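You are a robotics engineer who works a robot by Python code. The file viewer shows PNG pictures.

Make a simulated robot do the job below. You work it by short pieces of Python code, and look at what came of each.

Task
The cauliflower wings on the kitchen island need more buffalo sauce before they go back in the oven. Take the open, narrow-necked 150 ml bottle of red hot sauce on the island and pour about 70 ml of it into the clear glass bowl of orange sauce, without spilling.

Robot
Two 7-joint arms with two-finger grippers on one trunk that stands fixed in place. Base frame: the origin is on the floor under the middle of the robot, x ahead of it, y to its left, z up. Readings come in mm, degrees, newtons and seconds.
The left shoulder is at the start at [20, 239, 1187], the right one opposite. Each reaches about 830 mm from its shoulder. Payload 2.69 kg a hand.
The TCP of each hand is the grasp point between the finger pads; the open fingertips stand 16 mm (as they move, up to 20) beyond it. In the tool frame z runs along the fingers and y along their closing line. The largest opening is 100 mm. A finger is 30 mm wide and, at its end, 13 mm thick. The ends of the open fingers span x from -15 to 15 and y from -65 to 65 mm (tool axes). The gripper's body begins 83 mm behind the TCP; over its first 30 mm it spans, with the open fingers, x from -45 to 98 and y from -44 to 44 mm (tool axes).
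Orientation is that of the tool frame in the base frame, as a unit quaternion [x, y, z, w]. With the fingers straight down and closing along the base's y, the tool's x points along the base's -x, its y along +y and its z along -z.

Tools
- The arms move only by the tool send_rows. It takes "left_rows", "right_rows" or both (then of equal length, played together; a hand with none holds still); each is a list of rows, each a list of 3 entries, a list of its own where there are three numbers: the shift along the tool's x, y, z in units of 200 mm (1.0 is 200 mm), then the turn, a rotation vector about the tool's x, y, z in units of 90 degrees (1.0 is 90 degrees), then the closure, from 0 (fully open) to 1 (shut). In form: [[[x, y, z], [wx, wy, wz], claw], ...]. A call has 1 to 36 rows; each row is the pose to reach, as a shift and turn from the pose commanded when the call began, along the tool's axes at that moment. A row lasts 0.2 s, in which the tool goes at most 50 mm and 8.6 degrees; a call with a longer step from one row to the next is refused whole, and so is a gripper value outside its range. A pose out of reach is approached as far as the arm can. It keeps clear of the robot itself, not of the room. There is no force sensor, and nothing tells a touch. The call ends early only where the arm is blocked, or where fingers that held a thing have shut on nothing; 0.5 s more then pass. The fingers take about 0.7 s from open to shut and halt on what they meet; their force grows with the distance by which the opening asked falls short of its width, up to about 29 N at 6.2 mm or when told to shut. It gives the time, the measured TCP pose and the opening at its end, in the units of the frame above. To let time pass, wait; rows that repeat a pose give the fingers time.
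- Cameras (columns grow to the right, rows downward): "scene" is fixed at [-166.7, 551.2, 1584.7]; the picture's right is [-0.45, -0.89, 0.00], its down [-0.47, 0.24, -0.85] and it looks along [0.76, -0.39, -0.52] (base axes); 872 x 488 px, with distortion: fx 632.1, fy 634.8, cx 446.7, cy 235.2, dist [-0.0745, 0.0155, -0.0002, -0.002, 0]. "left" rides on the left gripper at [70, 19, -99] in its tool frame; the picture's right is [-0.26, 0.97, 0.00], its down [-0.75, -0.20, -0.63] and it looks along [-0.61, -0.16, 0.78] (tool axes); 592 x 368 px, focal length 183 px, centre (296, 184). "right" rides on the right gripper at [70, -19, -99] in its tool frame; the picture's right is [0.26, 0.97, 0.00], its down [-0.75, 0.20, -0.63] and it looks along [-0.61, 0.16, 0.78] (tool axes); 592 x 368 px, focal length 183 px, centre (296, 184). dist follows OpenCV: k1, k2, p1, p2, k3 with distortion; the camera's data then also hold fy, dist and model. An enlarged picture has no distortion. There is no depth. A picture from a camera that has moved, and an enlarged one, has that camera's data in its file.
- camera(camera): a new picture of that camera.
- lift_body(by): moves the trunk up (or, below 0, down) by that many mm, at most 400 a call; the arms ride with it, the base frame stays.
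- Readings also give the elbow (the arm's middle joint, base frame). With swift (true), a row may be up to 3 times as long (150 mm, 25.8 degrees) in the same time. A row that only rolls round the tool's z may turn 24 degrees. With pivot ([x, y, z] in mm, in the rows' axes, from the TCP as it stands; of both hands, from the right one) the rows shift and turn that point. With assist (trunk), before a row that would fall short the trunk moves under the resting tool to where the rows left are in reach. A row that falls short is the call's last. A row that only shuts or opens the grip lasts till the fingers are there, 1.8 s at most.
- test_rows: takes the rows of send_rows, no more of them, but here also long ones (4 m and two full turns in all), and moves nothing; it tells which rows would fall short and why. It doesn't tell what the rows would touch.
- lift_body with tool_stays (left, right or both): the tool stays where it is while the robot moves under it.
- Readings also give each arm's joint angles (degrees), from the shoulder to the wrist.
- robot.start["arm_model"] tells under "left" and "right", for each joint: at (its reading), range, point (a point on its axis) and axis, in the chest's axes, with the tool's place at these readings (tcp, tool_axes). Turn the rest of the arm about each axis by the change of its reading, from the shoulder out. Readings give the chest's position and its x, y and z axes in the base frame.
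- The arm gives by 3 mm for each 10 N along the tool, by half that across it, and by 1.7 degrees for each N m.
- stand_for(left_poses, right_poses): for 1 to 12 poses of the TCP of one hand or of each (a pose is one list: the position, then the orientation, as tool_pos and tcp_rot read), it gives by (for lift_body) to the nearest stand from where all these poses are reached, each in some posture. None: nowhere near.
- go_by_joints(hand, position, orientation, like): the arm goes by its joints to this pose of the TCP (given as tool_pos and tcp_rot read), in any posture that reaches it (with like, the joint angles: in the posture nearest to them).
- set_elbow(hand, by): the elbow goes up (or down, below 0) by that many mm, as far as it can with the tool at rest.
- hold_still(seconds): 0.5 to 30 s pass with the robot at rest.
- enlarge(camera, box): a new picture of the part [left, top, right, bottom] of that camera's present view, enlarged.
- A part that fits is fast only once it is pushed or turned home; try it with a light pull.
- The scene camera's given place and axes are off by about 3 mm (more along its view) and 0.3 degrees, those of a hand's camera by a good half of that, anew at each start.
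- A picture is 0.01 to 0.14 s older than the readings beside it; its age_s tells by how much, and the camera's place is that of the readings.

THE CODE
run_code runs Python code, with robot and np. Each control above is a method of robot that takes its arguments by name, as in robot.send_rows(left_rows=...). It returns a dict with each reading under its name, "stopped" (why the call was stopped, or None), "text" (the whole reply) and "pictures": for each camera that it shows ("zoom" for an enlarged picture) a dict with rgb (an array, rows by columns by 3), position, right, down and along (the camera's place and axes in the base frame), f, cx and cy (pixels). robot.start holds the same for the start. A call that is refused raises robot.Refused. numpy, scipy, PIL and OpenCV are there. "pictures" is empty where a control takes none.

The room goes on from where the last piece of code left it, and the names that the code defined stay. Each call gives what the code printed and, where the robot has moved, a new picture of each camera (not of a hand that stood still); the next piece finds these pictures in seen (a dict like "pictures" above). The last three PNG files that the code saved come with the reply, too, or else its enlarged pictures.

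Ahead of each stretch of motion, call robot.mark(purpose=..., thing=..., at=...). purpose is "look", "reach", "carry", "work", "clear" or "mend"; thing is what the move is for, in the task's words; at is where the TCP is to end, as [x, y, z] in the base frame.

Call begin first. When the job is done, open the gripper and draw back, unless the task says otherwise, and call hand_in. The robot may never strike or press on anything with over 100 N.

Request:
begin()

```text
The code runs in /workdir/runs/start0.
time_s: 0.0
left_tool_pos: [289.4, 399.4, 1241.6]
left_tcp_rot: [0.001, 1.0, -0.002, -0.006]
left_width: 100.3
left_joint angles: [171.9, -16.5, -49.1, 111.8, 17.8, -76.0, -53.4]
left_elbow: [81.2, 168.8, 1499.5]
right_tool_pos: [298.4, 21.0, 1227.7]
right_tcp_rot: [0.0, 1.0, -0.002, 0.0]
right_width: 100.1
right_joint angles: [132.9, 11.7, 92.0, 100.5, 132.3, 92.4, -89.5]
right_elbow: [255.7, -277.6, 1409.6]
trunk travel left (down, up): [-414.0, 276.0]
chest position: [21.0, 0.9, 1185.4]
chest axes: [[0.9999, -0.0005, -0.0172], [0.0005, 1.0, 0.0], [0.0172, 0.0, 0.9999]]
at 0 s; pictures: scene, right, left
```

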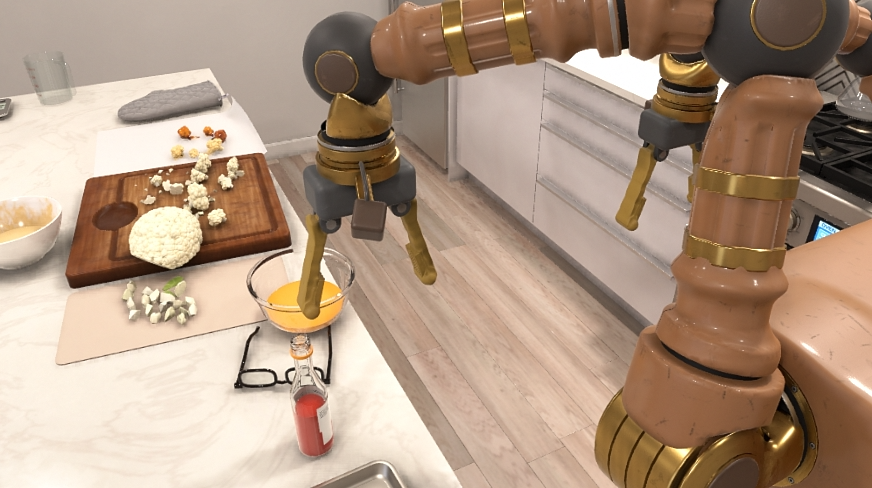

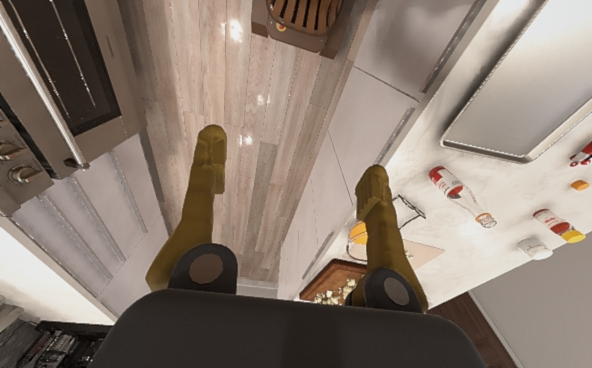

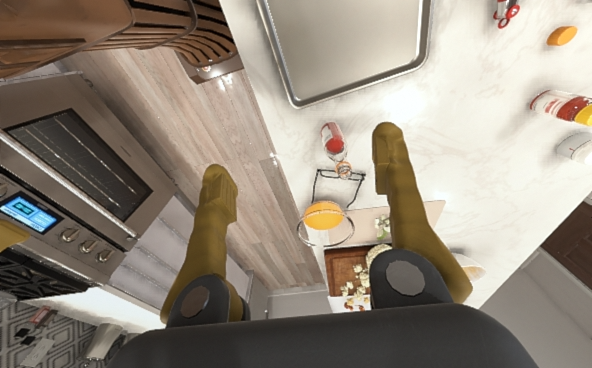

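```python
import json
from PIL import Image
s=robot.start
for k,v in s.items():
    if k not in('pictures','text'): print(k,v)
for k,p in s['pictures'].items():
    print(k,{a:b for a,b in p.items() if a!='rgb'})
z1=robot.enlarge(camera='scene',box=[240,320,400,470])['pictures']['zoom']
z2=robot.enlarge(camera='scene',box=[220,230,380,350])['pictures']['zoom']
z3=robot.enlarge(camera='left',box=[270,105,400,260])['pictures']['zoom']
for z in (z1,z2,z3): print(z['rgb'].shape,{a:b for a,b in z.items() if a!='rgb'})
```

```text
stopped None
time_s 0.0
left_tool_pos [289.4, 399.4, 1241.6]
left_tcp_rot [0.001, 1.0, -0.002, -0.006]
left_width 100.3
left_joint angles [171.9, -16.5, -49.1, 111.8, 17.8, -76.0, -53.4]
left_elbow [81.2, 168.8, 1499.5]
right_tool_pos [298.4, 21.0, 1227.7]
right_tcp_rot [0.0, 1.0, -0.002, 0.0]
right_width 100.1
right_joint angles [132.9, 11.7, 92.0, 100.5, 132.3, 92.4, -89.5]
right_elbow [255.7, -277.6, 1409.6]
trunk travel left (down, up) [-414.0, 276.0]
chest position [21.0, 0.9, 1185.4]
chest axes [[0.9999, -0.0005, -0.0172], [0.0005, 1.0, 0.0], [0.0172, 0.0, 0.9999]]
arm_model {'left': {'at': [171.92, -16.5, -49.06, 111.8, 17.76, -76.05, -53.41], 'range': [[-66.0, 170.0], [-23.0, 147.0], [-147.0, 147.0], [2.0, 144.0], [-164.0, 164.0], [-115.0, 115.0], [-172.0, 172.0]], 'point': [[-0.4, 169.8, 0.4], [-0.4, 238.8, 0.4], [11.0, 211.3, 92.5], [57.8, 168.6, 311.1], [124.1, 242.8, 316.7], [242.4, 400.3, 270.0], [243.6, 400.1, 215.0]], 'axis': [[0.0, -1.0, 0.0], [-0.9923, 0.0, 0.1236], [-0.1185, 0.2841, -0.9514], [-0.7266, 0.6282, 0.2781], [-0.5843, -0.778, 0.2308], [0.8022, -0.5967, 0.0196], [-0.022, 0.0032, 0.9998]], 'slides': [False, False, False, False, False, False, False], 'tcp': [246.9, 399.6, 65.0], 'tool_axes': [[-0.9998, 0.0008, -0.022], [0.0009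, 1.0, -0.0031], [0.022, -0.0032, -0.9998]]}, 'right': {'at': [132.9, 11.66, 91.99, 100.48, 132.32, 92.41, -89.49], 'range': [[-66.0, 170.0], [-23.0, 147.0], [-147.0, 147.0], [2.0, 144.0], [-164.0, 164.0], [-115.0, 115.0], [-172.0, 172.0]], 'point': [[-0.4, -169.8, 0.4], [-0.4, -238.8, 0.4], [67.9, -258.4, 66.1], [230.7, -275.1, 224.2], [251.1, -180.5, 248.5], [249.3, 21.7, 256.4], [251.2, 21.5, 201.4]], 'axis': [[0.0, -1.0, 0.0], [0.6933, 0.0, -0.7207], [0.7058, -0.2022, 0.6789], [-0.6979, -0.034, 0.7154], [-0.0088, 0.9992, 0.0388], [-0.9994, -0.0075, -0.0342], [0.0342, -0.003, -0.9994]], 'slides': [False, False, False, False, False, False, False], 'tcp': [256.3, 21.1, 51.5], 'tool_axes': [[-0.9994, 0.0013, -0.0342], [0.0014, 1.0, -0.0029], [0.0342, -0.003, -0.9994]]}}
scene {'position': array([-166.7,  551.2, 1584.7]), 'right': array([-0.4523, -0.8919,  0.    ]), 'down': array([-0.4657,  0.2362, -0.8528]), 'along': array([ 0.7606, -0.3857, -0.5222]), 'f': 632.1, 'cx': 446.7, 'cy': 235.2, 'fy': 634.8, 'dist': array([-0.0745,  0.0155, -0.0002, -0.002 ,  0.    ]), 'model': 'radial', 'age_s': 0.019}
right {'position': array([ 229.9,    2.1, 1327.7]), 'right': array([-0.2543,  0.9671, -0.0038]), 'down': array([0.7515, 0.2001, 0.6286]), 'along': array([ 0.6087,  0.1569, -0.7777]), 'f': 183.4, 'cx': 296.0, 'cy': 184.0, 'age_s': 0.038}
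left {'position': array([ 220.5,  418.9, 1342.3]), 'right': array([ 0.2583,  0.966 , -0.0068]), 'down': array([ 0.7584, -0.1984,  0.6208]), 'along': array([ 0.5984, -0.1656, -0.7839]), 'f': 183.4, 'cx': 296.0, 'cy': 184.0, 'age_s': 0.017}
(487, 872, 3) {'position': array([-166.7,  551.2, 1584.7]), 'right': array([-0.4523, -0.8919,  0.    ]), 'down': array([-0.4657,  0.2362, -0.8528]), 'along': array([ 0.7606, -0.3857, -0.5222]), 'f': 2010.7, 'cx': 843.8, 'cy': -269.0, 'age_s': 0.019}
(487, 872, 3) {'position': array([-166.7,  551.2, 1584.7]), 'right': array([-0.4523, -0.8919,  0.    ]), 'down': array([-0.4657,  0.2362, -0.8528]), 'along': array([ 0.7606, -0.3857, -0.5222]), 'f': 2551.7, 'cx': 1032.5, 'cy': 20.8, 'age_s': 0.019}
(368, 592, 3) {'position': array([ 220.5,  418.9, 1342.3]), 'right': array([ 0.2583,  0.966 , -0.0068]), 'down': array([ 0.7584, -0.1984,  0.6208]), 'along': array([ 0.5984, -0.1656, -0.7839]), 'f': 435.5, 'cx': 203.4, 'cy': 187.6, 'age_s': 0.017}
at 0 s; pictures: 002_zoom.png, 003_zoom.png, 004_zoom.png
```

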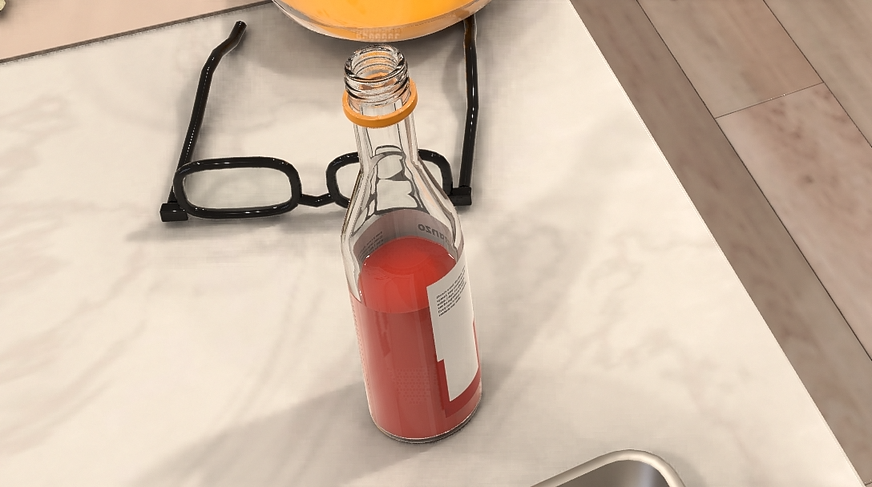

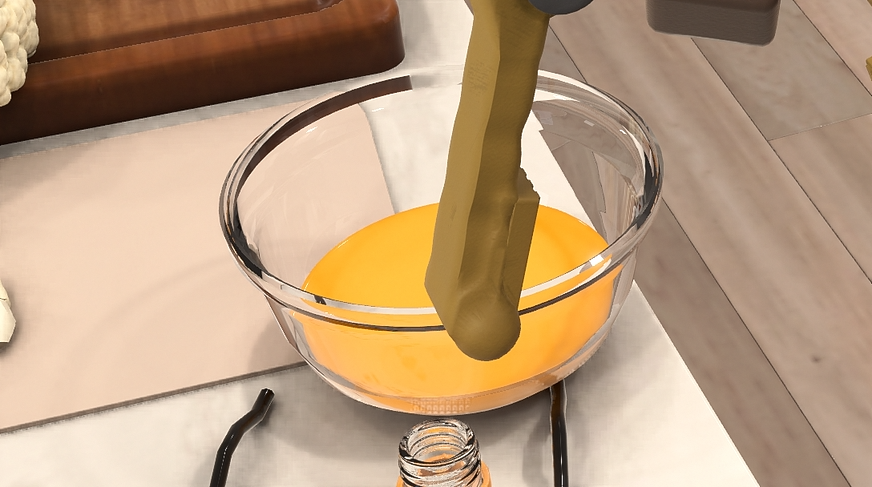

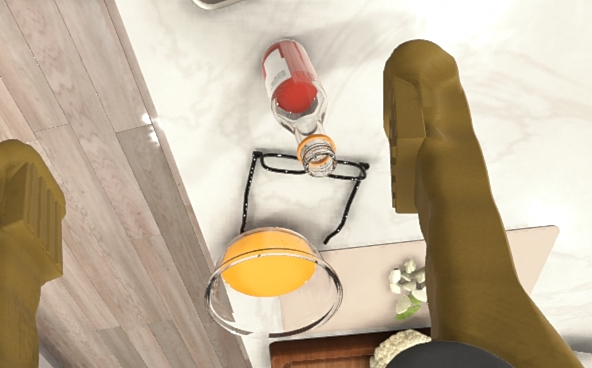

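```python
import cv2
from scipy.spatial.transform import Rotation as Rot
from scipy.optimize import least_squares
def ray(c,u,v):
    if 'dist' in c:
        K=np.array([[c['f'],0,c['cx']],[0,c['fy'],c['cy']],[0,0,1]])
        x,y=cv2.undistortPoints(np.array([[[u,v]]],float),K,np.array(c['dist'])).ravel()
    else:
        x,y=(u-c['cx'])/c['f'],(v-c['cy'])/c['f']
    d=x*np.array(c['right'])+y*np.array(c['down'])+np.array(c['along'])
    return np.array(c['position']),d/np.linalg.norm(d)
def proj(c,P):
    P=np.atleast_2d(np.array(P,float))-c['position']
    X=np.stack([P@c['right'],P@c['down'],P@c['along']],1)
    if 'dist' in c:
        K=np.array([[c['f'],0,c['cx']],[0,c['fy'],c['cy']],[0,0,1]])
        return cv2.projectPoints(X,np.zeros(3),np.zeros(3),K,np.array(c['dist']))[0].reshape(-1,2)
    return np.stack([c['f']*X[:,0]/X[:,2]+c['cx'],c['f']*X[:,1]/X[:,2]+c['cy']],1)
def tri(*rays):
    A=np.zeros((3,3));b=np.zeros(3)
    for o,d in rays:
        M=np.eye(3)-np.outer(d,d);A+=M;b+=M@o
    p=np.linalg.solve(A,b)
    return p,[round(float(np.linalg.norm(np.cross(p-o,d))),1) for o,d in rays]
def onz(c,u,v,z):
    o,d=ray(c,u,v);return o+d*(z-o[2])/d[2]
np.set_printoptions(precision=2,suppress=True,linewidth=150)
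S0=s['pictures']['scene'];L0=s['pictures']['left'];R0=s['pictures']['right']
print(proj(S0,[[289.4,399.4+57,1225.6],[289.4,399.4-57,1225.6],[298.4,21+57,1211.7],[269,399.4+57,1230],[269,399.4-57,1230]]))
print('mouth',tri(ray(z1,376,64),ray(z3,319,161),ray(R0,488,222)))
z4=robot.enlarge(camera='right',box=[415,155,515,240])['pictures']['zoom']
z5=robot.enlarge(camera='left',box=[305,118,370,183])['pictures']['zoom']
z6=robot.enlarge(camera='left',box=[290,190,365,255])['pictures']['zoom']
```

```text
[[312.35 314.33]
 [426.08 281.13]
 [628.29 226.33]
 [318.53 323.44]
 [435.22 288.6 ]]
mouth (array([ 414.11,  449.  , 1089.92]), [4.8, 3.2, 2.5])
at 0 s; pictures: 005_zoom.png, 006_zoom.png, 007_zoom.png
```

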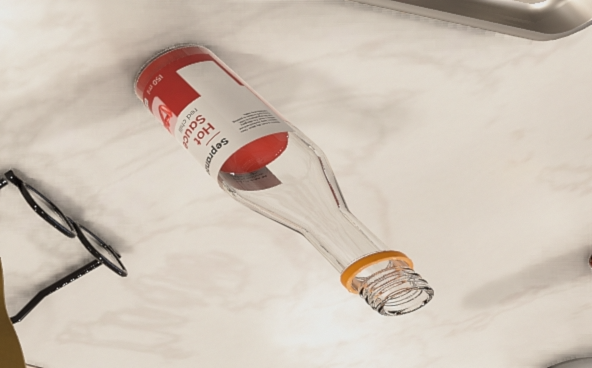

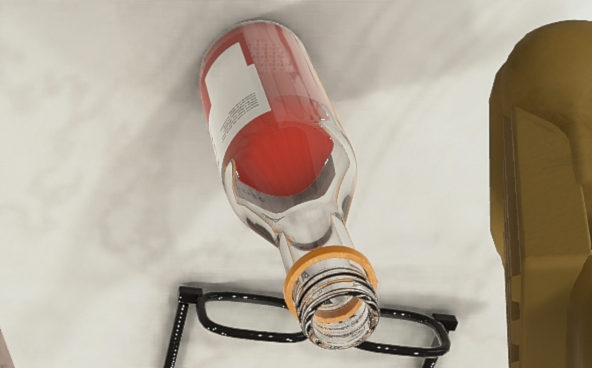

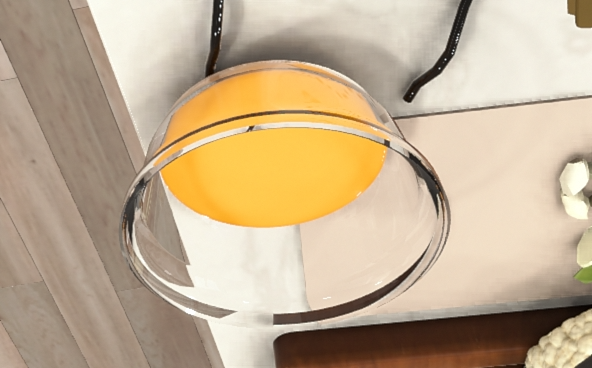

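```python
print('mouth',tri(ray(z1,376,64),ray(z5,340,321),ray(z4,406,300)))
print('mouth LR',tri(ray(z5,340,321),ray(z4,406,300)))
print('mouth SR',tri(ray(z1,376,64),ray(z4,406,300)))
print('hinge R',tri(ray(z1,461,194),ray(z5,190,294),ray(z4,10,178)))
print('hinge L',tri(ray(z1,173,210),ray(z5,446,322),ray(z4,124,273)))
print('temple L',tri(ray(z1,241,25),ray(z6,408,98)))
z7=robot.enlarge(camera='scene',box=[265,380,355,465])['pictures']['zoom']
z8=robot.enlarge(camera='scene',box=[260,325,350,410])['pictures']['zoom']
z9=robot.enlarge(camera='right',box=[330,185,450,275])['pictures']['zoom']
```

```text
mouth (array([ 413.69,  449.41, 1093.84]), [2.2, 1.9, 0.9])
mouth LR (array([ 414.07,  450.81, 1091.76]), [0.5, 0.5])
mouth SR (array([ 414.27,  448.45, 1094.35]), [1.3, 1.3])
hinge R (array([517.98, 401.8 , 915.05]), [3.2, 3.4, 1.1])
hinge L (array([561.61, 522.41, 927.71]), [2.2, 6.4, 8.5])
temple L (array([670.07, 465.86, 929.54]), [1.3, 1.3])
at 0 s; pictures: 008_zoom.png, 009_zoom.png, 010_zoom.png
```

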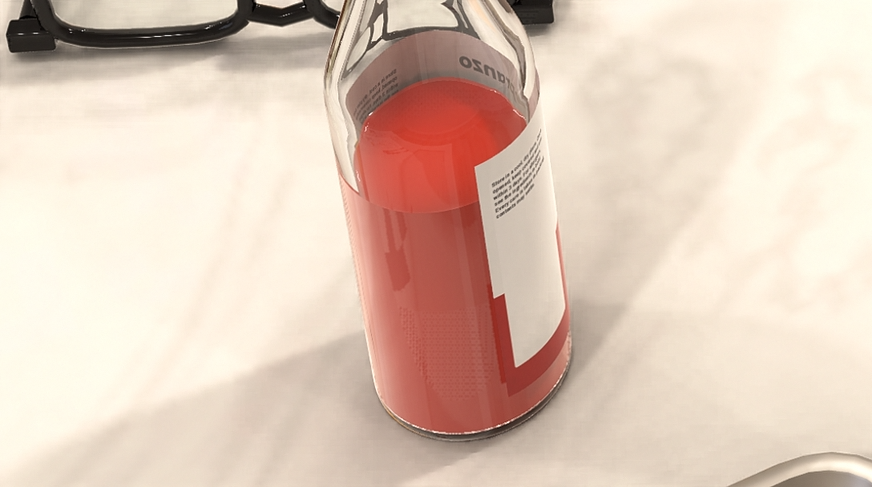

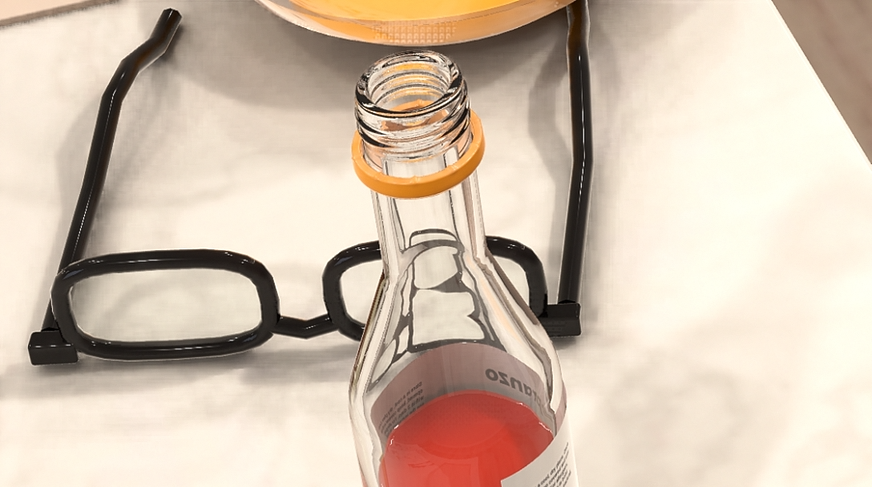

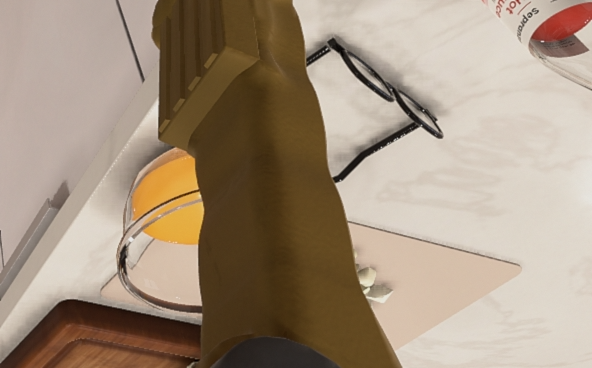

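```python
print('mat corner',tri(ray(S0,57,363),ray(z3,558,227),ray(z9,521,266)))
print('hingeR',tri(ray(z8,562,318),ray(z5,190,294),ray(z9,334,43)))
def circ(cx,cy,z,r,n=360):
    t=np.linspace(0,2*np.pi,n);return np.stack([cx+r*np.cos(t),cy+r*np.sin(t),np.full(n,z)],1)
def cres(c,pts,C):
    uv=proj(c,C);pts=np.array(pts,float)
    a=uv[:-1];b=uv[1:];out=[]
    for p in pts:
        ab=b-a;t=np.clip(((p-a)*ab).sum(1)/((ab*ab).sum(1)+1e-12),0,1)
        q=a+t[:,None]*ab;d=np.linalg.norm(q-p,axis=1);i=d.argmin()
        sg=np.sign(ab[i,0]*(p-q[i])[1]-ab[i,1]*(p-q[i])[0])
        out.append(sg*d[i]*np.linalg.norm(C[i]-c['position'])/c['f'])
    return np.array(out)
def fitc(obs,x0):
    r=least_squares(lambda x:np.concatenate([cres(c,p,circ(*x)) for c,p in obs]),x0,diff_step=1e-4)
    return r.x,np.abs(r.fun).max()
rimS=[(220,205),(232,165),(270,125),(330,93),(400,74),(560,74),(620,101),(655,140),(663,175),(650,222),(610,270),(550,304),(400,328),(320,316),(260,283),(230,245)]
rimL=[(120,230),(130,190),(160,150),(220,120),(280,110),(350,116),(410,145),(440,180),(451,220),(440,257),(400,292),(340,318),(270,327),(200,316),(150,290),(127,260)]
print('rim',fitc([(z2,rimS),(z6,rimL)],[680,370,1000,80]))
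liqS=[(302,288),(320,258),(360,230),(410,209),(560,211),(595,230),(609,247)]
liqL=[(161,175),(175,198),(210,219),(260,227),(320,220),(360,198),(382,172),(387,150)]
print('liq',fitc([(z2,liqS),(z6,liqL),(z9,[(137,222),(150,235),(170,242),(195,244)])],[680,370,950,60]))
print('bottle base',fitc([(z7,[(378,395),(395,422),(430,438),(465,441),(510,430),(550,402),(570,370),(573,345)]),(z5,[(203,58),(215,39),(235,25),(258,19),(285,26),(302,45)]),(z4,[(134,85),(140,68),(158,52),(185,43),(205,47)])],[414,449,915,24]))
print('mouth',fitc([(z8,[(357,92),(370,65),(410,50),(450,58),(466,84)]),(z5,[(304,325),(315,343),(338,350),(365,341),(379,320)]),(z4,[(380,311),(395,316),(415,311),(430,301),(434,290)])],[414,449,1093,12]))
print('ring',fitc([(z8,[(351,150),(360,178),(385,194),(420,198),(460,186),(480,165),(486,140)]),(z5,[(284,292),(290,268),(310,251),(335,245),(360,254),(376,275)]),(z4,[(340,280),(350,265),(375,253),(400,251),(413,260)])],[414,449,1073,14]))
print('level',fitc([(z7,[(358,150),(370,115),(400,90),(440,79),(485,85),(515,107),(526,125),(375,198),(420,212),(470,205)]),(z5,[(235,165),(245,183),(280,196),(310,185),(328,160),(333,140),(310,123),(285,122),(255,134)]),(z4,[(222,168),(240,174),(265,167),(283,152),(289,137)])],[414,449,993,21]))
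```

```text
mat corner (array([739.44, 770.83, 911.71]), [5.7, 4.1, 3.7])
hingeR (array([516.88, 402.  , 915.05]), [3.3, 2.5, 1.5])
rim (array([ 665.03,  386.11, 1008.25,   86.06]), np.float64(3.790246641790364))
liq (array([682.79, 384.14, 942.62,  65.87]), np.float64(2.465181238802713))
bottle base (array([413.39, 449.12, 915.18,  24.01]), np.float64(3.522941354901943))
mouth (array([ 414.26,  449.68, 1093.7 ,   10.71]), np.float64(2.6100856080344013))
ring (array([ 414.19,  449.66, 1075.52,   14.53]), np.float64(2.7753684116972246))
level (array([414.04, 450.07, 988.  ,  17.74]), np.float64(2.9118032895082955))
at 0 s; pictures: none, as the robot has not moved
```

```python
def adj(c,d):
    R=Rot.from_rotvec(np.radians(d[3:6])).as_matrix()
    c2=dict(c);c2['position']=np.array(c['position'])+d[:3]
    for k in('right','down','along'):c2[k]=R@np.array(c[k])
    return c2
def who(c):
    p=c['position'];return 0 if p[0]<0 else (1 if p[1]>200 else 2)
circles={
'rim':[(z2,rimS),(z6,rimL),(z9,[(117,262),(125,232),(150,208),(195,189),(125,285),(155,303),(195,313)])],
'liq':[(z2,liqS),(z6,liqL),(z9,[(137,222),(150,235),(170,242),(195,244)])],
'base':[(z7,[(378,395),(395,422),(430,438),(465,441),(510,430),(550,402),(570,370),(573,345)]),(z5,[(203,58),(215,39),(235,25),(258,19),(285,26),(302,45)]),(z4,[(134,85),(140,68),(158,52),(185,43),(205,47)])],
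'mouth':[(z8,[(357,92),(370,65),(410,50),(450,58),(466,84)]),(z5,[(304,325),(315,343),(338,350),(365,341),(379,320)]),(z4,[(380,311),(395,316),(415,311),(430,301),(434,290)])],
'ring':[(z8,[(351,150),(360,178),(385,194),(420,198),(460,186),(480,165),(486,140)]),(z5,[(284,292),(290,268),(310,251),(335,245),(360,254),(376,275)]),(z4,[(340,280),(350,265),(375,253),(400,251),(413,260)])],
'level':[(z7,[(358,150),(370,115),(400,90),(440,79),(485,85),(515,107),(526,125),(375,198),(420,212),(470,205)]),(z5,[(235,165),(245,183),(280,196),(310,185),(328,160),(333,140),(310,123),(285,122),(255,134)]),(z4,[(222,168),(240,174),(265,167),(283,152),(289,137)])]}
points=[[(S0,57,363),(z3,558,227),(z9,521,266)],[(z8,562,318),(z5,190,294),(z9,334,43)],[(z8,172,14),(z6,408,98)],[(z8,52,347),(z5,446,322)]]
def res(x):
    D=x[:18].reshape(3,6);p=x[18:]
    bx,by,wx,wy=p[:4];q=p[4:].reshape(-1,2)
    out=[D[0]/[3,3,3,.3,.3,.3],D[1]/[2,2,2,.25,.25,.25],D[2]/[2,2,2,.25,.25,.25]]
    for (k,obs),(z,r) in zip(circles.items(),q):
        C=circ(wx,wy,z,r) if k in('rim','liq') else circ(bx,by,z,r)
        for c,pts in obs: out.append(cres(adj(c,D[who(c)]),pts,C)/(2 if k in('rim','liq','level') else 0.8))
    for pt in points:
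        rs=[ray(adj(c,D[who(c)]),u,v) for c,u,v in pt];P,_=tri(*rs)
        for o,d in rs: out.append(np.cross(P-o,d)/1.2)
    return np.concatenate(out)
x0=np.r_[np.zeros(18),414,449,675,385,1000,86,945,65,915,24,1093,11,1075,14,988,19]
r=least_squares(res,x0,x_scale=1,method='lm',diff_step=None)
print(r.x[:18].reshape(3,6));print(r.x[18:22]);print(dict(zip(circles,r.x[22:].reshape(-1,2).round(1).tolist())));print(np.sqrt((r.fun**2).mean()))
DD=r.x[:18].reshape(3,6)
for pt in points: print(tri(*[ray(adj(c,DD[who(c)]),u,v) for c,u,v in pt]))
```

```text
[[ 0.87  0.48  0.97 -0.27  0.38  0.17]
 [ 1.75 -0.9  -2.04  0.07  0.15 -0.11]
 [-2.13  0.68  1.61  0.05 -0.05  0.27]]
[409.15 449.34 680.48 383.24]
{'rim': [992.5, 88.5], 'liq': [942.5, 64.1], 'base': [916.0, 22.8], 'mouth': [1096.5, 10.6], 'ring': [1078.3, 14.2], 'level': [990.7, 17.6]}
0.7073610207439398
(array([730.11, 767.16, 914.83]), [1.1, 0.4, 0.8])
(array([511.59, 402.11, 917.95]), [0.7, 0.7, 0.2])
(array([679.1 , 465.01, 917.41]), [0.2, 0.2])
(array([558.56, 521.82, 919.59]), [0.0, 0.0])
at 0 s; pictures: none, as the robot has not moved
```

```python
def A(c): return adj(c,DD[who(c)])
B0=np.array([409.15,449.34])
def sil(c,u,v,axis_p=None,axis_d=np.array([0,0,1.])):
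    if axis_p is None: axis_p=np.r_[B0,0]
    o,d=ray(c,u,v);n=np.cross(d,axis_d);n/=np.linalg.norm(n)
    rr=(o-axis_p)@n
    M=np.stack([d,-axis_d,n],1);t=np.linalg.solve(M,axis_p-o)
    return round(t[1],1),round(rr,1)
for p in [(323,85),(334,150),(350,250),(365,330),(376,385),(539,90),(552,170),(562,250),(572,335),(345,0),(510,0)]: print('z7',p,sil(A(z7),*p))
for p in [(355,97),(468,90),(371,195),(478,180),(379,250),(486,240),(383,272),(492,258),(368,320),(520,298),(352,375),(555,350),(348,400),(565,385)]: print('z8',p,sil(A(z8),*p))
for p in [(135,88),(207,48),(170,133),(250,88),(218,186),(300,133),(245,207),(323,158),(300,234),(346,208),(338,272),(380,248)]: print('z4',p,sil(A(z4),*p))
def overlay(c,curves,name,scale=1.5):
    im=cv2.resize(np.ascontiguousarray(c['rgb']),None,fx=scale,fy=scale,interpolation=cv2.INTER_CUBIC)
    for C in curves:
        uv=proj(c,C)
        cv2.polylines(im,[np.round((uv+.5)*scale*16-8).astype(np.int32)],False,(0,255,0),1,cv2.LINE_AA,4)
    Image.fromarray(im).save(name)
overlay(A(z7),[circ(*B0,916,23),circ(*B0,990.7,17.6),circ(*B0,990.7,23.5)],'o1.png')
overlay(A(z2),[circ(680.5,383.2,992.5,88.5),circ(680.5,383.2,942.5,64)],'o2.png')
za=robot.enlarge(camera='right',box=[425,162,475,205])['pictures']['zoom']
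overlay(A(za),[circ(*B0,916,23),circ(*B0,990.7,17.6),circ(*B0,990.7,23.5)],'o3.png',2)
```

```text
z7 (323, 85) (np.float64(1014.0), np.float64(-22.8))
z7 (334, 150) (np.float64(994.0), np.float64(-22.8))
z7 (350, 250) (np.float64(962.2), np.float64(-23.1))
z7 (365, 330) (np.float64(935.6), np.float64(-22.9))
z7 (376, 385) (np.float64(916.7), np.float64(-22.6))
z7 (539, 90) (np.float64(999.3), np.float64(22.8))
z7 (552, 170) (np.float64(973.8), np.float64(23.4))
z7 (562, 250) (np.float64(947.6), np.float64(23.3))
z7 (572, 335) (np.float64(918.8), np.float64(23.1))
z7 (345, 0) (np.float64(1036.8), np.float64(-15.3))
z7 (510, 0) (np.float64(1027.6), np.float64(19.1))
z8 (355, 97) (np.float64(1095.9), np.float64(-11.3))
z8 (468, 90) (np.float64(1092.3), np.float64(11.2))
z8 (371, 195) (np.float64(1069.0), np.float64(-11.3))
z8 (478, 180) (np.float64(1067.5), np.float64(10.6))
z8 (379, 250) (np.float64(1053.5), np.float64(-11.5))
z8 (486, 240) (np.float64(1050.5), np.float64(10.6))
z8 (383, 272) (np.float64(1047.2), np.float64(-11.4))
z8 (492, 258) (np.float64(1045.2), np.float64(11.3))
z8 (368, 320) (np.float64(1034.8), np.float64(-16.0))
z8 (520, 298) (np.float64(1032.4), np.float64(15.9))
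z8 (352, 375) (np.float64(1020.3), np.float64(-21.2))
z8 (555, 350) (np.float64(1015.6), np.float64(21.8))
z8 (348, 400) (np.float64(1013.4), np.float64(-22.9))
z8 (565, 385) (np.float64(1004.8), np.float64(23.0))
z4 (135, 88) (np.float64(910.1), np.float64(21.1))
z4 (207, 48) (np.float64(915.3), np.float64(-22.2))
z4 (170, 133) (np.float64(953.7), np.float64(23.9))
z4 (250, 88) (np.float64(956.3), np.float64(-21.5))
z4 (218, 186) (np.float64(1000.5), np.float64(24.3))
z4 (300, 133) (np.float64(997.1), np.float64(-21.3))
z4 (245, 207) (np.float64(1019.2), np.float64(21.6))
z4 (323, 158) (np.float64(1016.0), np.float64(-19.8))
z4 (300, 234) (np.float64(1046.1), np.float64(11.9))
z4 (346, 208) (np.float64(1045.0), np.float64(-10.4))
z4 (338, 272) (np.float64(1071.6), np.float64(11.6))
z4 (380, 248) (np.float64(1069.9), np.float64(-7.9))
at 0 s; pictures: o1.png, o2.png, o3.png
```

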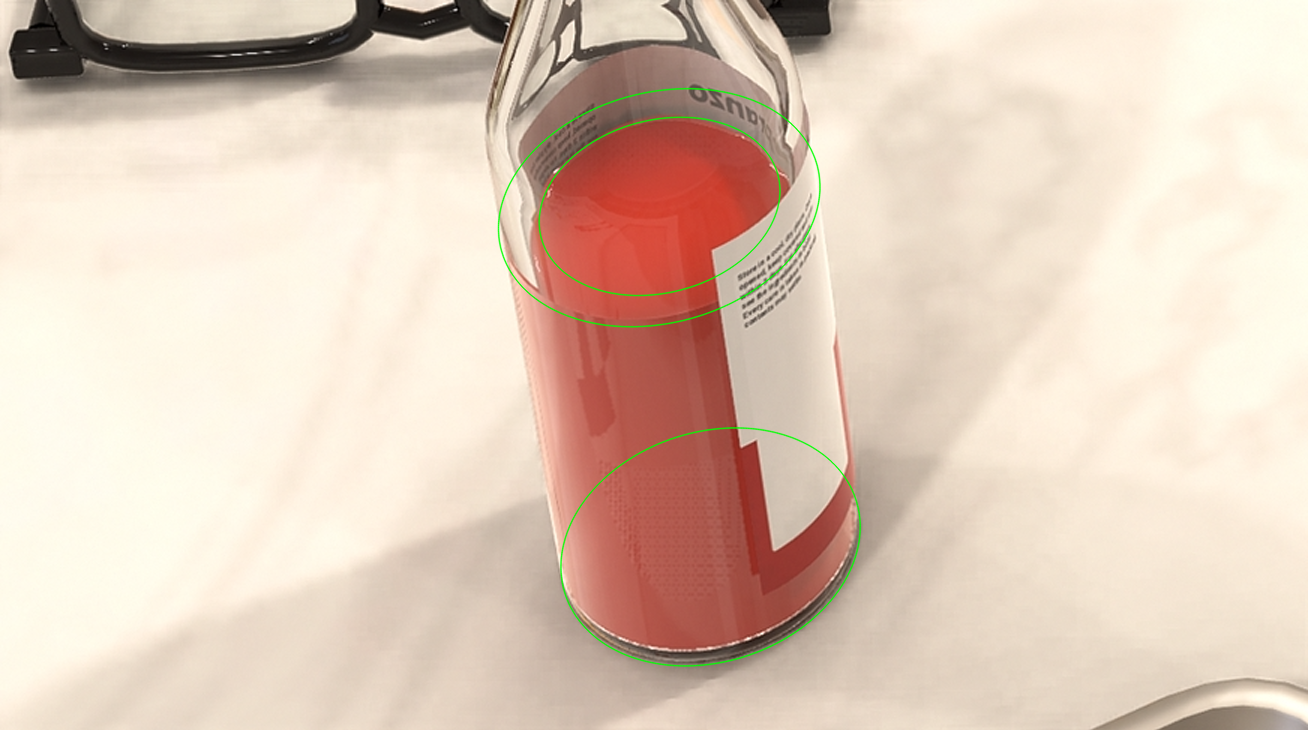

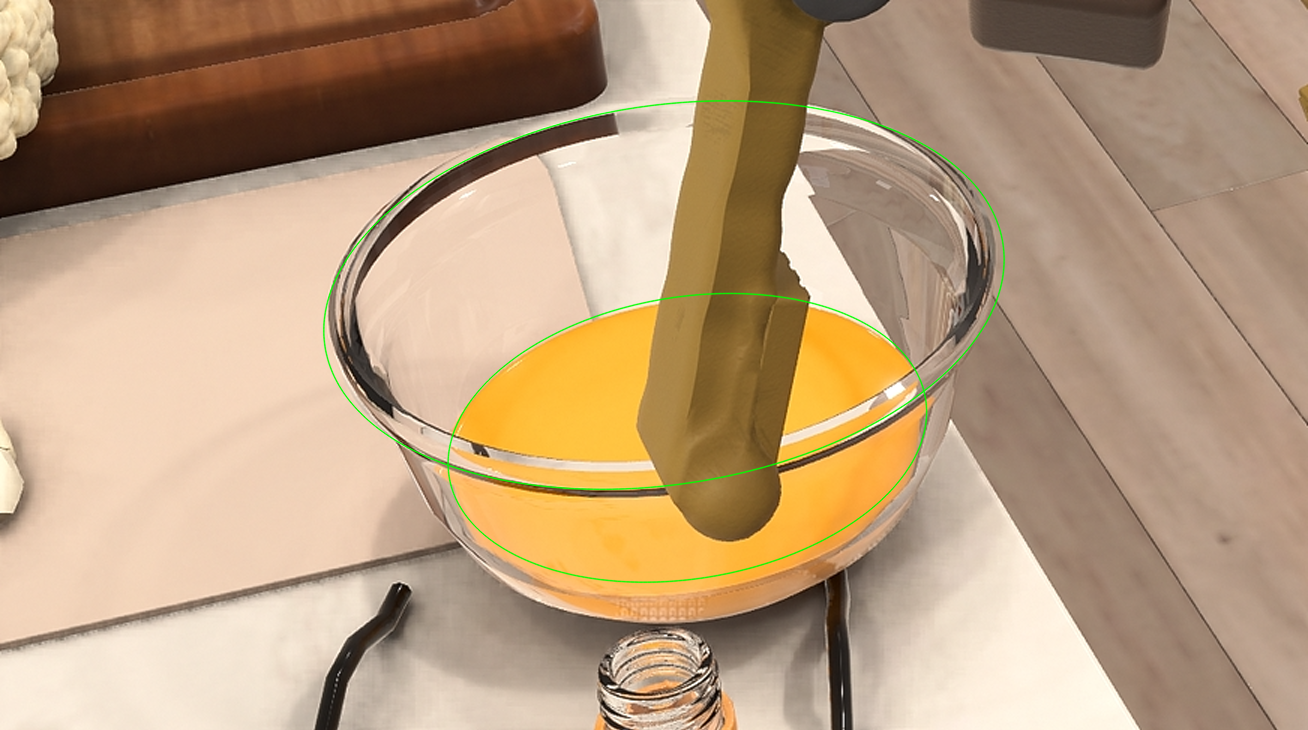

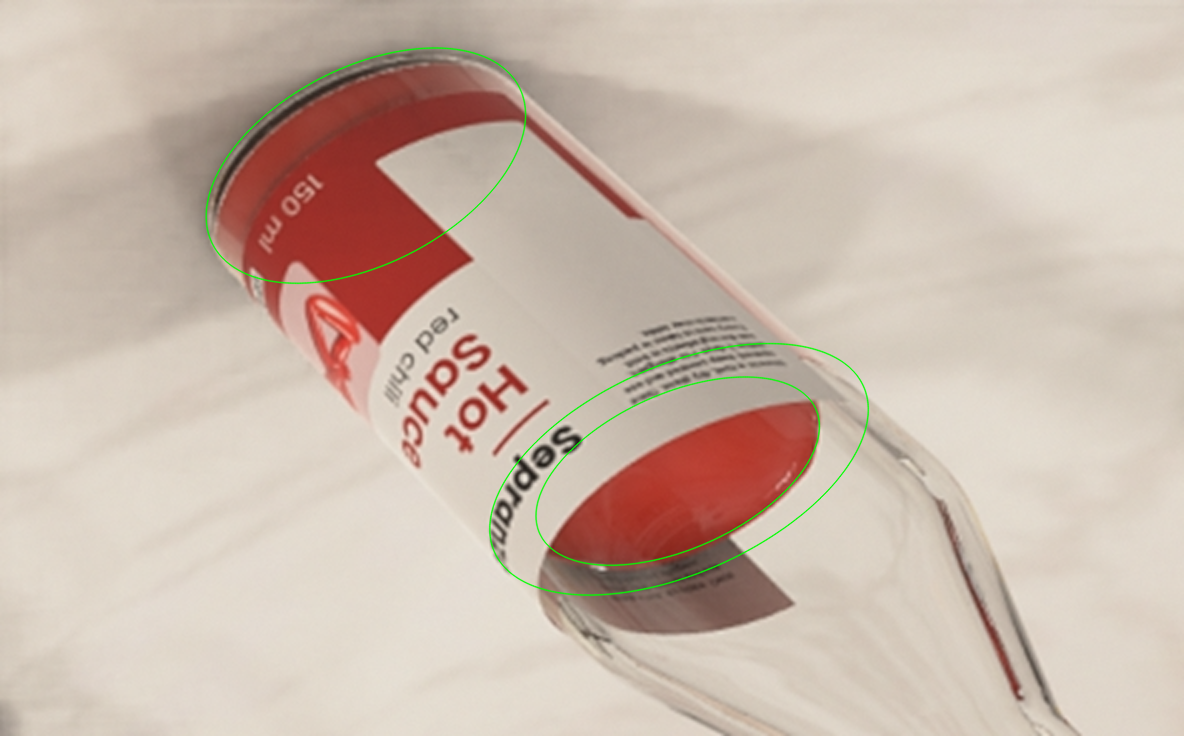

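```python
print('tray corner',tri(ray(A(S0),388,463),ray(A(L0),297,108),ray(A(R0),442,144)))
print('tray corner2',tri(ray(A(L0),424,63),ray(A(R0),527,161)))
for p in [(462,488),(352,305),(265,150)]: print('edge',onz(A(S0),*p,915))
print('wrist proj',proj(S0,[[268,401,1451],[291,400,1447]]))
def Rg(head,pitch):
    h,p=np.radians([head,pitch]);z=np.array([np.cos(h)*np.cos(p),np.sin(h)*np.cos(p),-np.sin(p)]);y=np.array([-np.sin(h),np.cos(h),0])
    return Rot.from_matrix(np.stack([np.cross(y,z),y,z],1))
cmd=[np.array(s['left_tool_pos']),Rot.from_quat(s['left_tcp_rot'])]
def mkrows(poses,claw,base=None):
    p0,R0_=base or cmd
    cl=np.broadcast_to(claw,(len(poses),))
    return [[(R0_.inv().apply(p-p0)/200).tolist(),((R0_.inv()*R).as_rotvec()/(np.pi/2)).tolist(),float(c)] for (p,R),c in zip(poses,cl)]
def slerp(Ra,Rb,t): return Ra*Rot.from_rotvec((Ra.inv()*Rb).as_rotvec()*t)
def bez(P,t):
    P=[np.array(p,float) for p in P]
    while len(P)>1:P=[a*(1-t)+b*t for a,b in zip(P[:-1],P[1:])]
    return P[0]
def sm(t): return t*t*(3-2*t)
def steps(poses,base=None):
    ps=[tuple(base or cmd)]+list(poses)
    return max(np.linalg.norm(b[0]-a[0]) for a,b in zip(ps,ps[1:])),max(np.degrees((a[1].inv()*b[1]).magnitude()) for a,b in zip(ps,ps[1:]))
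HEAD,PITCH=0,35
RG=Rg(HEAD,PITCH);G=np.r_[B0,985.]
BOWL=np.array([680.5,383.2])
def Rpour(tilt,psi,eps):
    # bottle leans toward azimuth psi; eps raises the hand about the bottle's axis
    ax=np.array([-np.sin(np.radians(psi)),np.cos(np.radians(psi)),0])
    return Rot.from_rotvec(ax*np.radians(tilt))*Rot.from_euler('z',psi-90-HEAD+eps,degrees=True)*RG
mouth_t=RG.inv().apply([0,0,111.])
pre=G+[-45,0,55]
app=[(bez([cmd[0],[335,435,1200],[355,449,1110],pre],sm(t)),slerp(cmd[1],RG,sm(t))) for t in np.linspace(0,1,13)[1:]]
print(steps(app))
for psi in(100,115,130):
  for eps in (15,25):
    seq=app+[(G,RG),(G+[0,0,90],RG)]
    for tilt,zz in((30,1150),(60,1095),(80,1055),(93,1040)):
        R=Rpour(tilt,psi,eps);seq.append((np.r_[BOWL,zz]-R.apply(mouth_t),R))
    print(psi,eps,seq[-1][0],seq[-1][1].apply([0,0,1]),seq[-1][0]-205*seq[-1][1].apply([0,0,1]))
    print(robot.test_rows(left_rows=mkrows(seq,0))['text'])
```

```text
tray corner (array([330.37, 384.33, 932.6 ]), [5.2, 4.2, 1.2])
tray corner2 (array([317.53, 640.58, 923.66]), [0.8, 0.8])
edge [264.23 308.36 915.  ]
edge [670.67 306.87 915.  ]
edge [1381.22  293.47  915.  ]
wrist proj [[360.71  64.64]
 [351.84  61.89]]
(np.float64(29.197262424357284), np.float64(6.896556628563824))
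100 15 [ 699.75  274.04 1045.81] [ 0.88 -0.44 -0.18] [ 519.22  363.75 1083.06]
every row is in reach
100 25 [ 699.75  274.04 1045.81] [ 0.83 -0.45 -0.32] [ 528.83  366.9  1110.53]
every row is in reach
115 15 [ 727.35  282.74 1045.81] [ 0.96 -0.19 -0.18] [ 529.75  322.67 1083.06]
every row is in reach
115 25 [ 727.35  282.74 1045.81] [ 0.92 -0.22 -0.32] [ 538.22  328.2  1110.53]
every row is in reach
130 15 [ 751.75  298.29 1045.81] [ 0.98  0.06 -0.18] [ 550.56  285.72 1083.06]
left hand would fall short: row 17, 18 (row 17: the arm would meet the robot's body; short by 6.0 mm and 9.0 degrees; another posture of the arm reaches the last pose; with assist the robot looks for a place from which the rows are in reach)
130 25 [ 751.75  298.29 1045.81] [ 0.95  0.02 -0.32] [ 557.3   293.25 1110.53]
every row is in reach
at 0 s; pictures: scene
```

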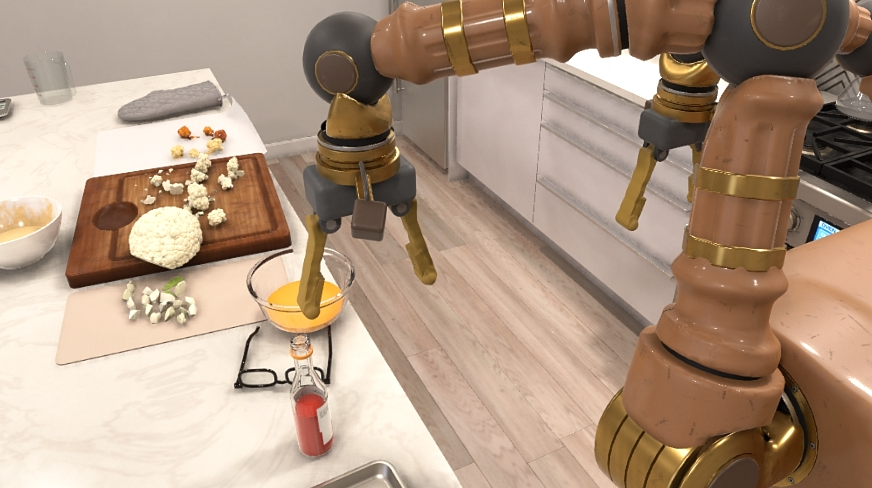

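```python
def go(poses,claw,show=True):
    r=robot.send_rows(left_rows=mkrows(poses,claw))
    if r['stopped'] is None: cmd[0],cmd[1]=np.array(poses[-1][0]),poses[-1][1]
    Rm=Rot.from_quat(r['left_tcp_rot'])
    if show: print(r['text'])
    print('t',r['time_s'],'stopped',r['stopped'],'err',np.array(r['left_tool_pos'])-poses[-1][0],np.degrees((Rm*poses[-1][1].inv()).as_rotvec()))
    return r
robot.mark(purpose='reach',thing='bottle of red hot sauce',at=G.tolist())
app=[(bez([cmd[0],[335,435,1200],[355,452,1110],pre],sm(t)),slerp(cmd[1],RG,sm(t))) for t in np.linspace(0,1,13)[1:]]
r1=go(app,0)
```

```text
time_s: 3.6
left_tool_pos: [363.4, 449.2, 1040.2]
left_tcp_rot: [-0.002, 0.887, -0.001, 0.461]
left_width: 100.3
left_joint angles: [154.5, 18.7, -50.7, 141.1, 120.1, -58.3, -165.3]
left_elbow: [163.4, 362.1, 1450.2]
right_tool_pos: [298.9, 19.8, 1228.8]
right_tcp_rot: [0.0, 1.0, -0.002, -0.001]
right_width: 100.1
right_joint angles: [132.8, 11.8, 91.9, 100.7, 132.3, 92.4, -89.5]
right_elbow: [255.9, -275.3, 1407.4]
left joints allow a turn about the tool's z of: [50.0, -350.0]
trunk travel left (down, up): [-414.0, 276.0]
chest position: [21.0, 1.0, 1185.6]
chest axes: [[0.9999, 0.0, -0.0171], [0.0, 1.0, -0.0001], [0.0171, 0.0001, 0.9999]]
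t 3.6 stopped None err [-0.75 -0.14  0.2 ] [-0.21  0.08  0.15]
at 4 s; pictures: scene, left
```

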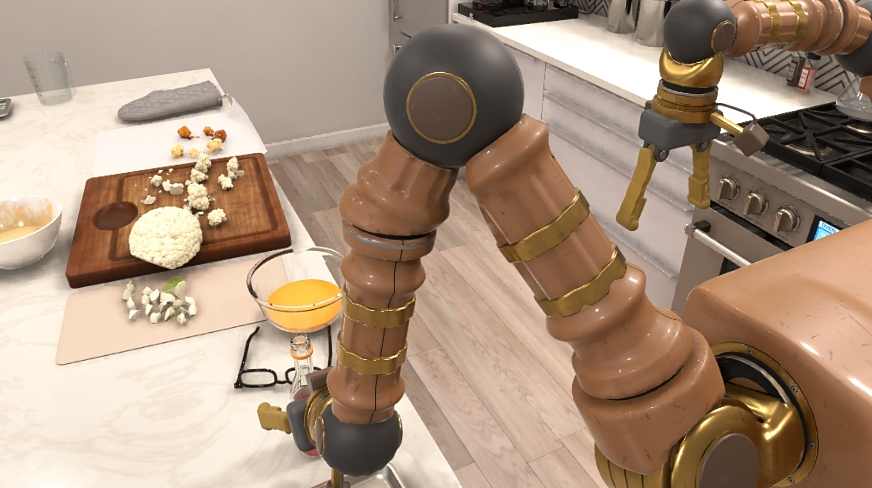

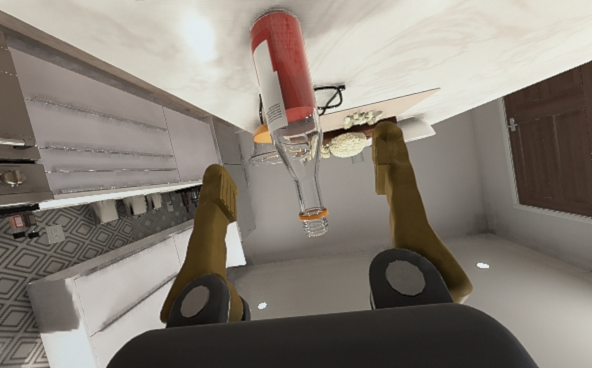

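```python
L1=seen['left'];S1=seen['scene']
BOX=[230,250,375,340]
bowl0=robot.enlarge(camera='scene',box=BOX)['pictures']['zoom']
zb=robot.enlarge(camera='left',box=[235,0,335,135])['pictures']['zoom']
zc=robot.enlarge(camera='left',box=[245,115,345,245])['pictures']['zoom']
prof=[(915,23),(1012,23),(1046,11.2),(1096,11.2)]
cs=[circ(*B0,z,r) for z,r in prof]+[circ(*B0,991,20.5),circ(*BOWL,992.5,88.5)]
overlay(zb,cs,'o1.png',2);overlay(zc,cs,'o2.png',2);overlay(bowl0,[],'o3.png',1.5)
```

```text
at 4 s; pictures: o1.png, o2.png, o3.png
```

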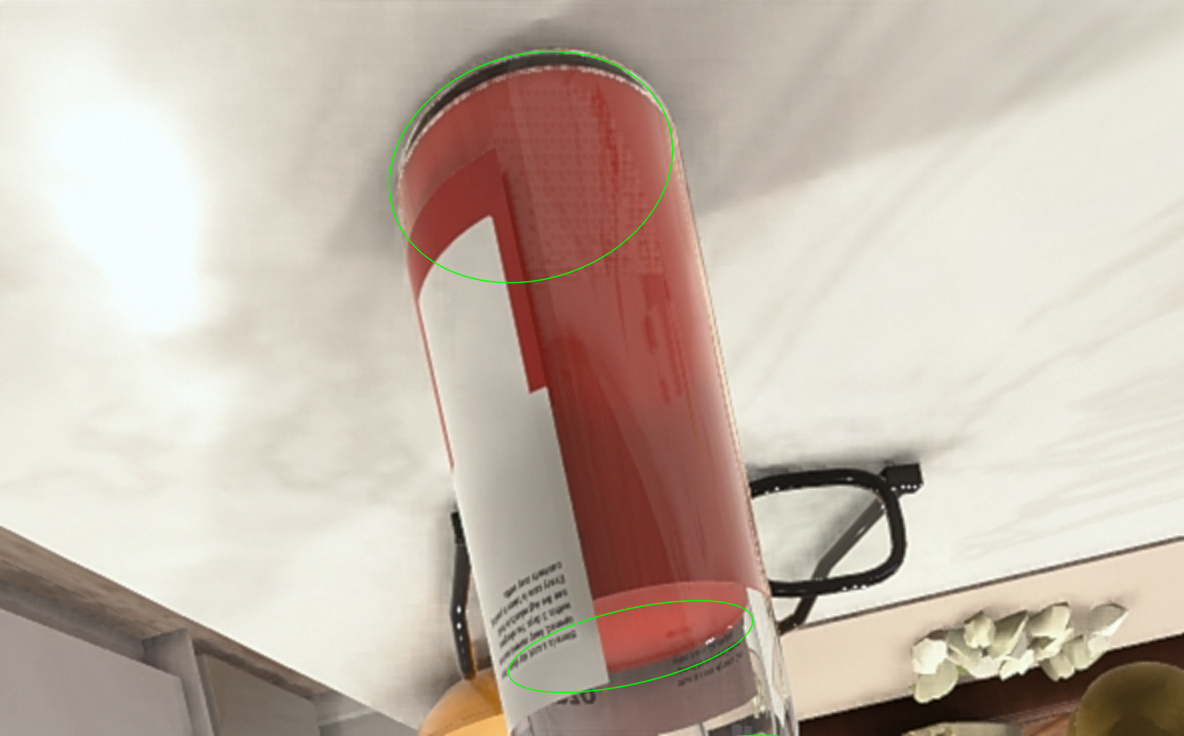

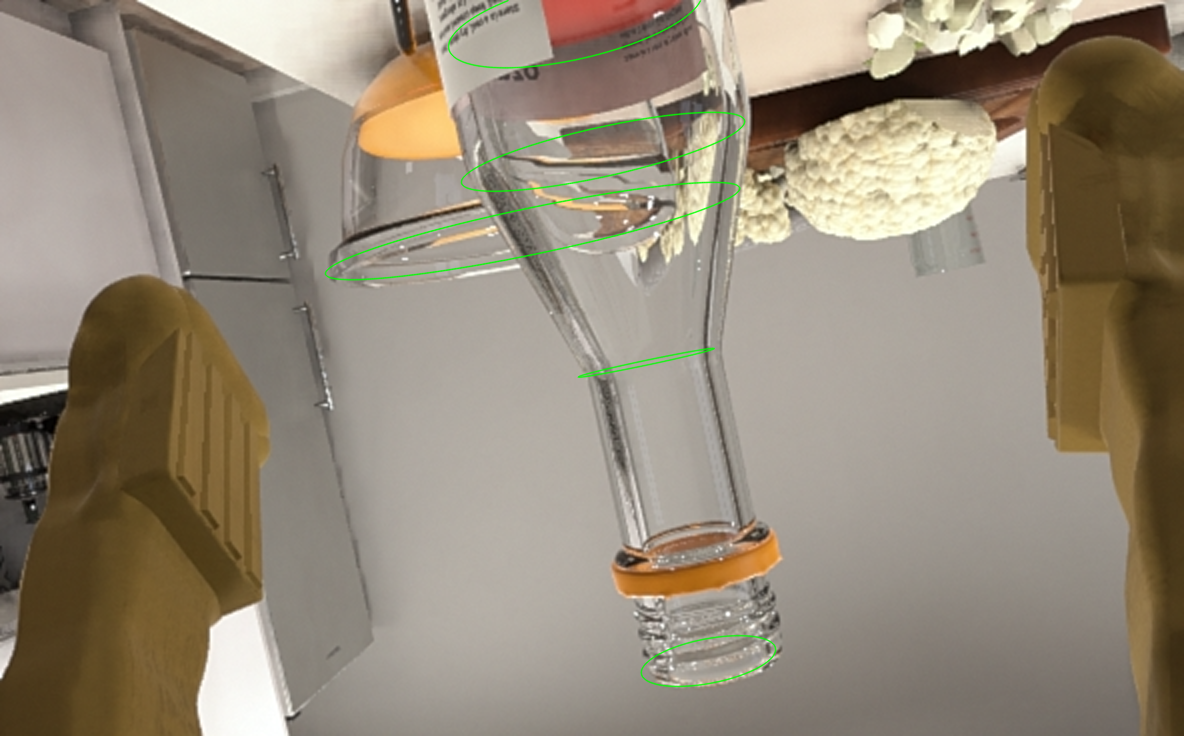

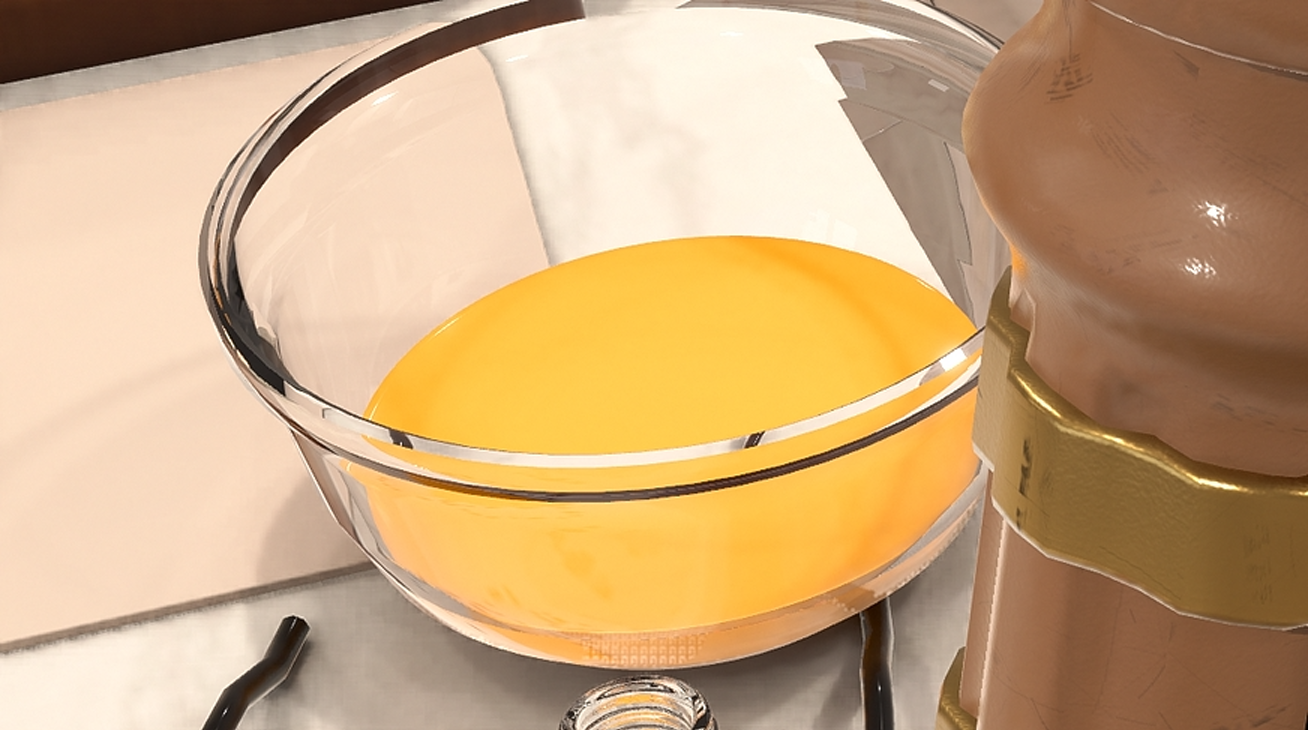

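```python
G=np.array([409.5,450.0,985.])
robot.mark(purpose='reach',thing='bottle of red hot sauce',at=G.tolist())
ts=np.linspace(0,1,6)[1:]
r2=go([(bez([cmd[0],[385,450,1000],G],sm(t)),RG) for t in ts],0.25*ts,show=False)
HB=[215,25,365,330]
pre_full=robot.camera(camera='left')['pictures']['left']
pre_a=robot.enlarge(camera='left',box=[230,60,350,210])['pictures']['zoom']
pre_b=robot.enlarge(camera='left',box=[240,190,360,340])['pictures']['zoom']
r3=go([(G,RG)],1.0)
g_a=robot.enlarge(camera='left',box=[230,60,350,210])['pictures']['zoom']
g_b=robot.enlarge(camera='left',box=[240,190,360,340])['pictures']['zoom']
def side(ims,name,scale=1):
    im=np.concatenate([i['rgb'] if isinstance(i,dict) else i for i in ims],1)
    Image.fromarray(cv2.resize(im,None,fx=scale,fy=scale,interpolation=cv2.INTER_CUBIC)).save(name)
side([pre_a,g_a],'o1.png',1.3);side([pre_b,g_b],'o2.png',1.3)
```

```text
t 5.0 stopped None err [-0.1 -0.8 -0.9] [-0.21  0.08  0.15]
time_s: 6.2
left_tool_pos: [409.8, 449.6, 984.4]
left_tcp_rot: [-0.003, 0.887, 0.002, 0.462]
left_width: 44.2
left_joint angles: [132.9, 13.8, -43.1, 133.1, 131.6, -69.9, -159.9]
left_elbow: [260.6, 337.9, 1381.2]
right_tool_pos: [299.0, 19.9, 1228.8]
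right_tcp_rot: [0.0, 1.0, -0.002, -0.001]
right_width: 100.1
right_joint angles: [132.8, 11.8, 91.9, 100.6, 132.3, 92.5, -89.5]
right_elbow: [255.8, -276.0, 1407.6]
left joints allow a turn about the tool's z of: [70.0, -360.0]
trunk travel left (down, up): [-414.0, 276.0]
chest position: [21.1, 1.0, 1185.1]
chest axes: [[0.9999, 0.0, -0.0173], [0.0, 1.0, -0.0001], [0.0173, 0.0001, 0.9999]]
t 6.2 stopped None err [ 0.3 -0.4 -0.6] [ 0.04 -0.03  0.41]
at 6 s; pictures: scene, left, o1.png, o2.png
```

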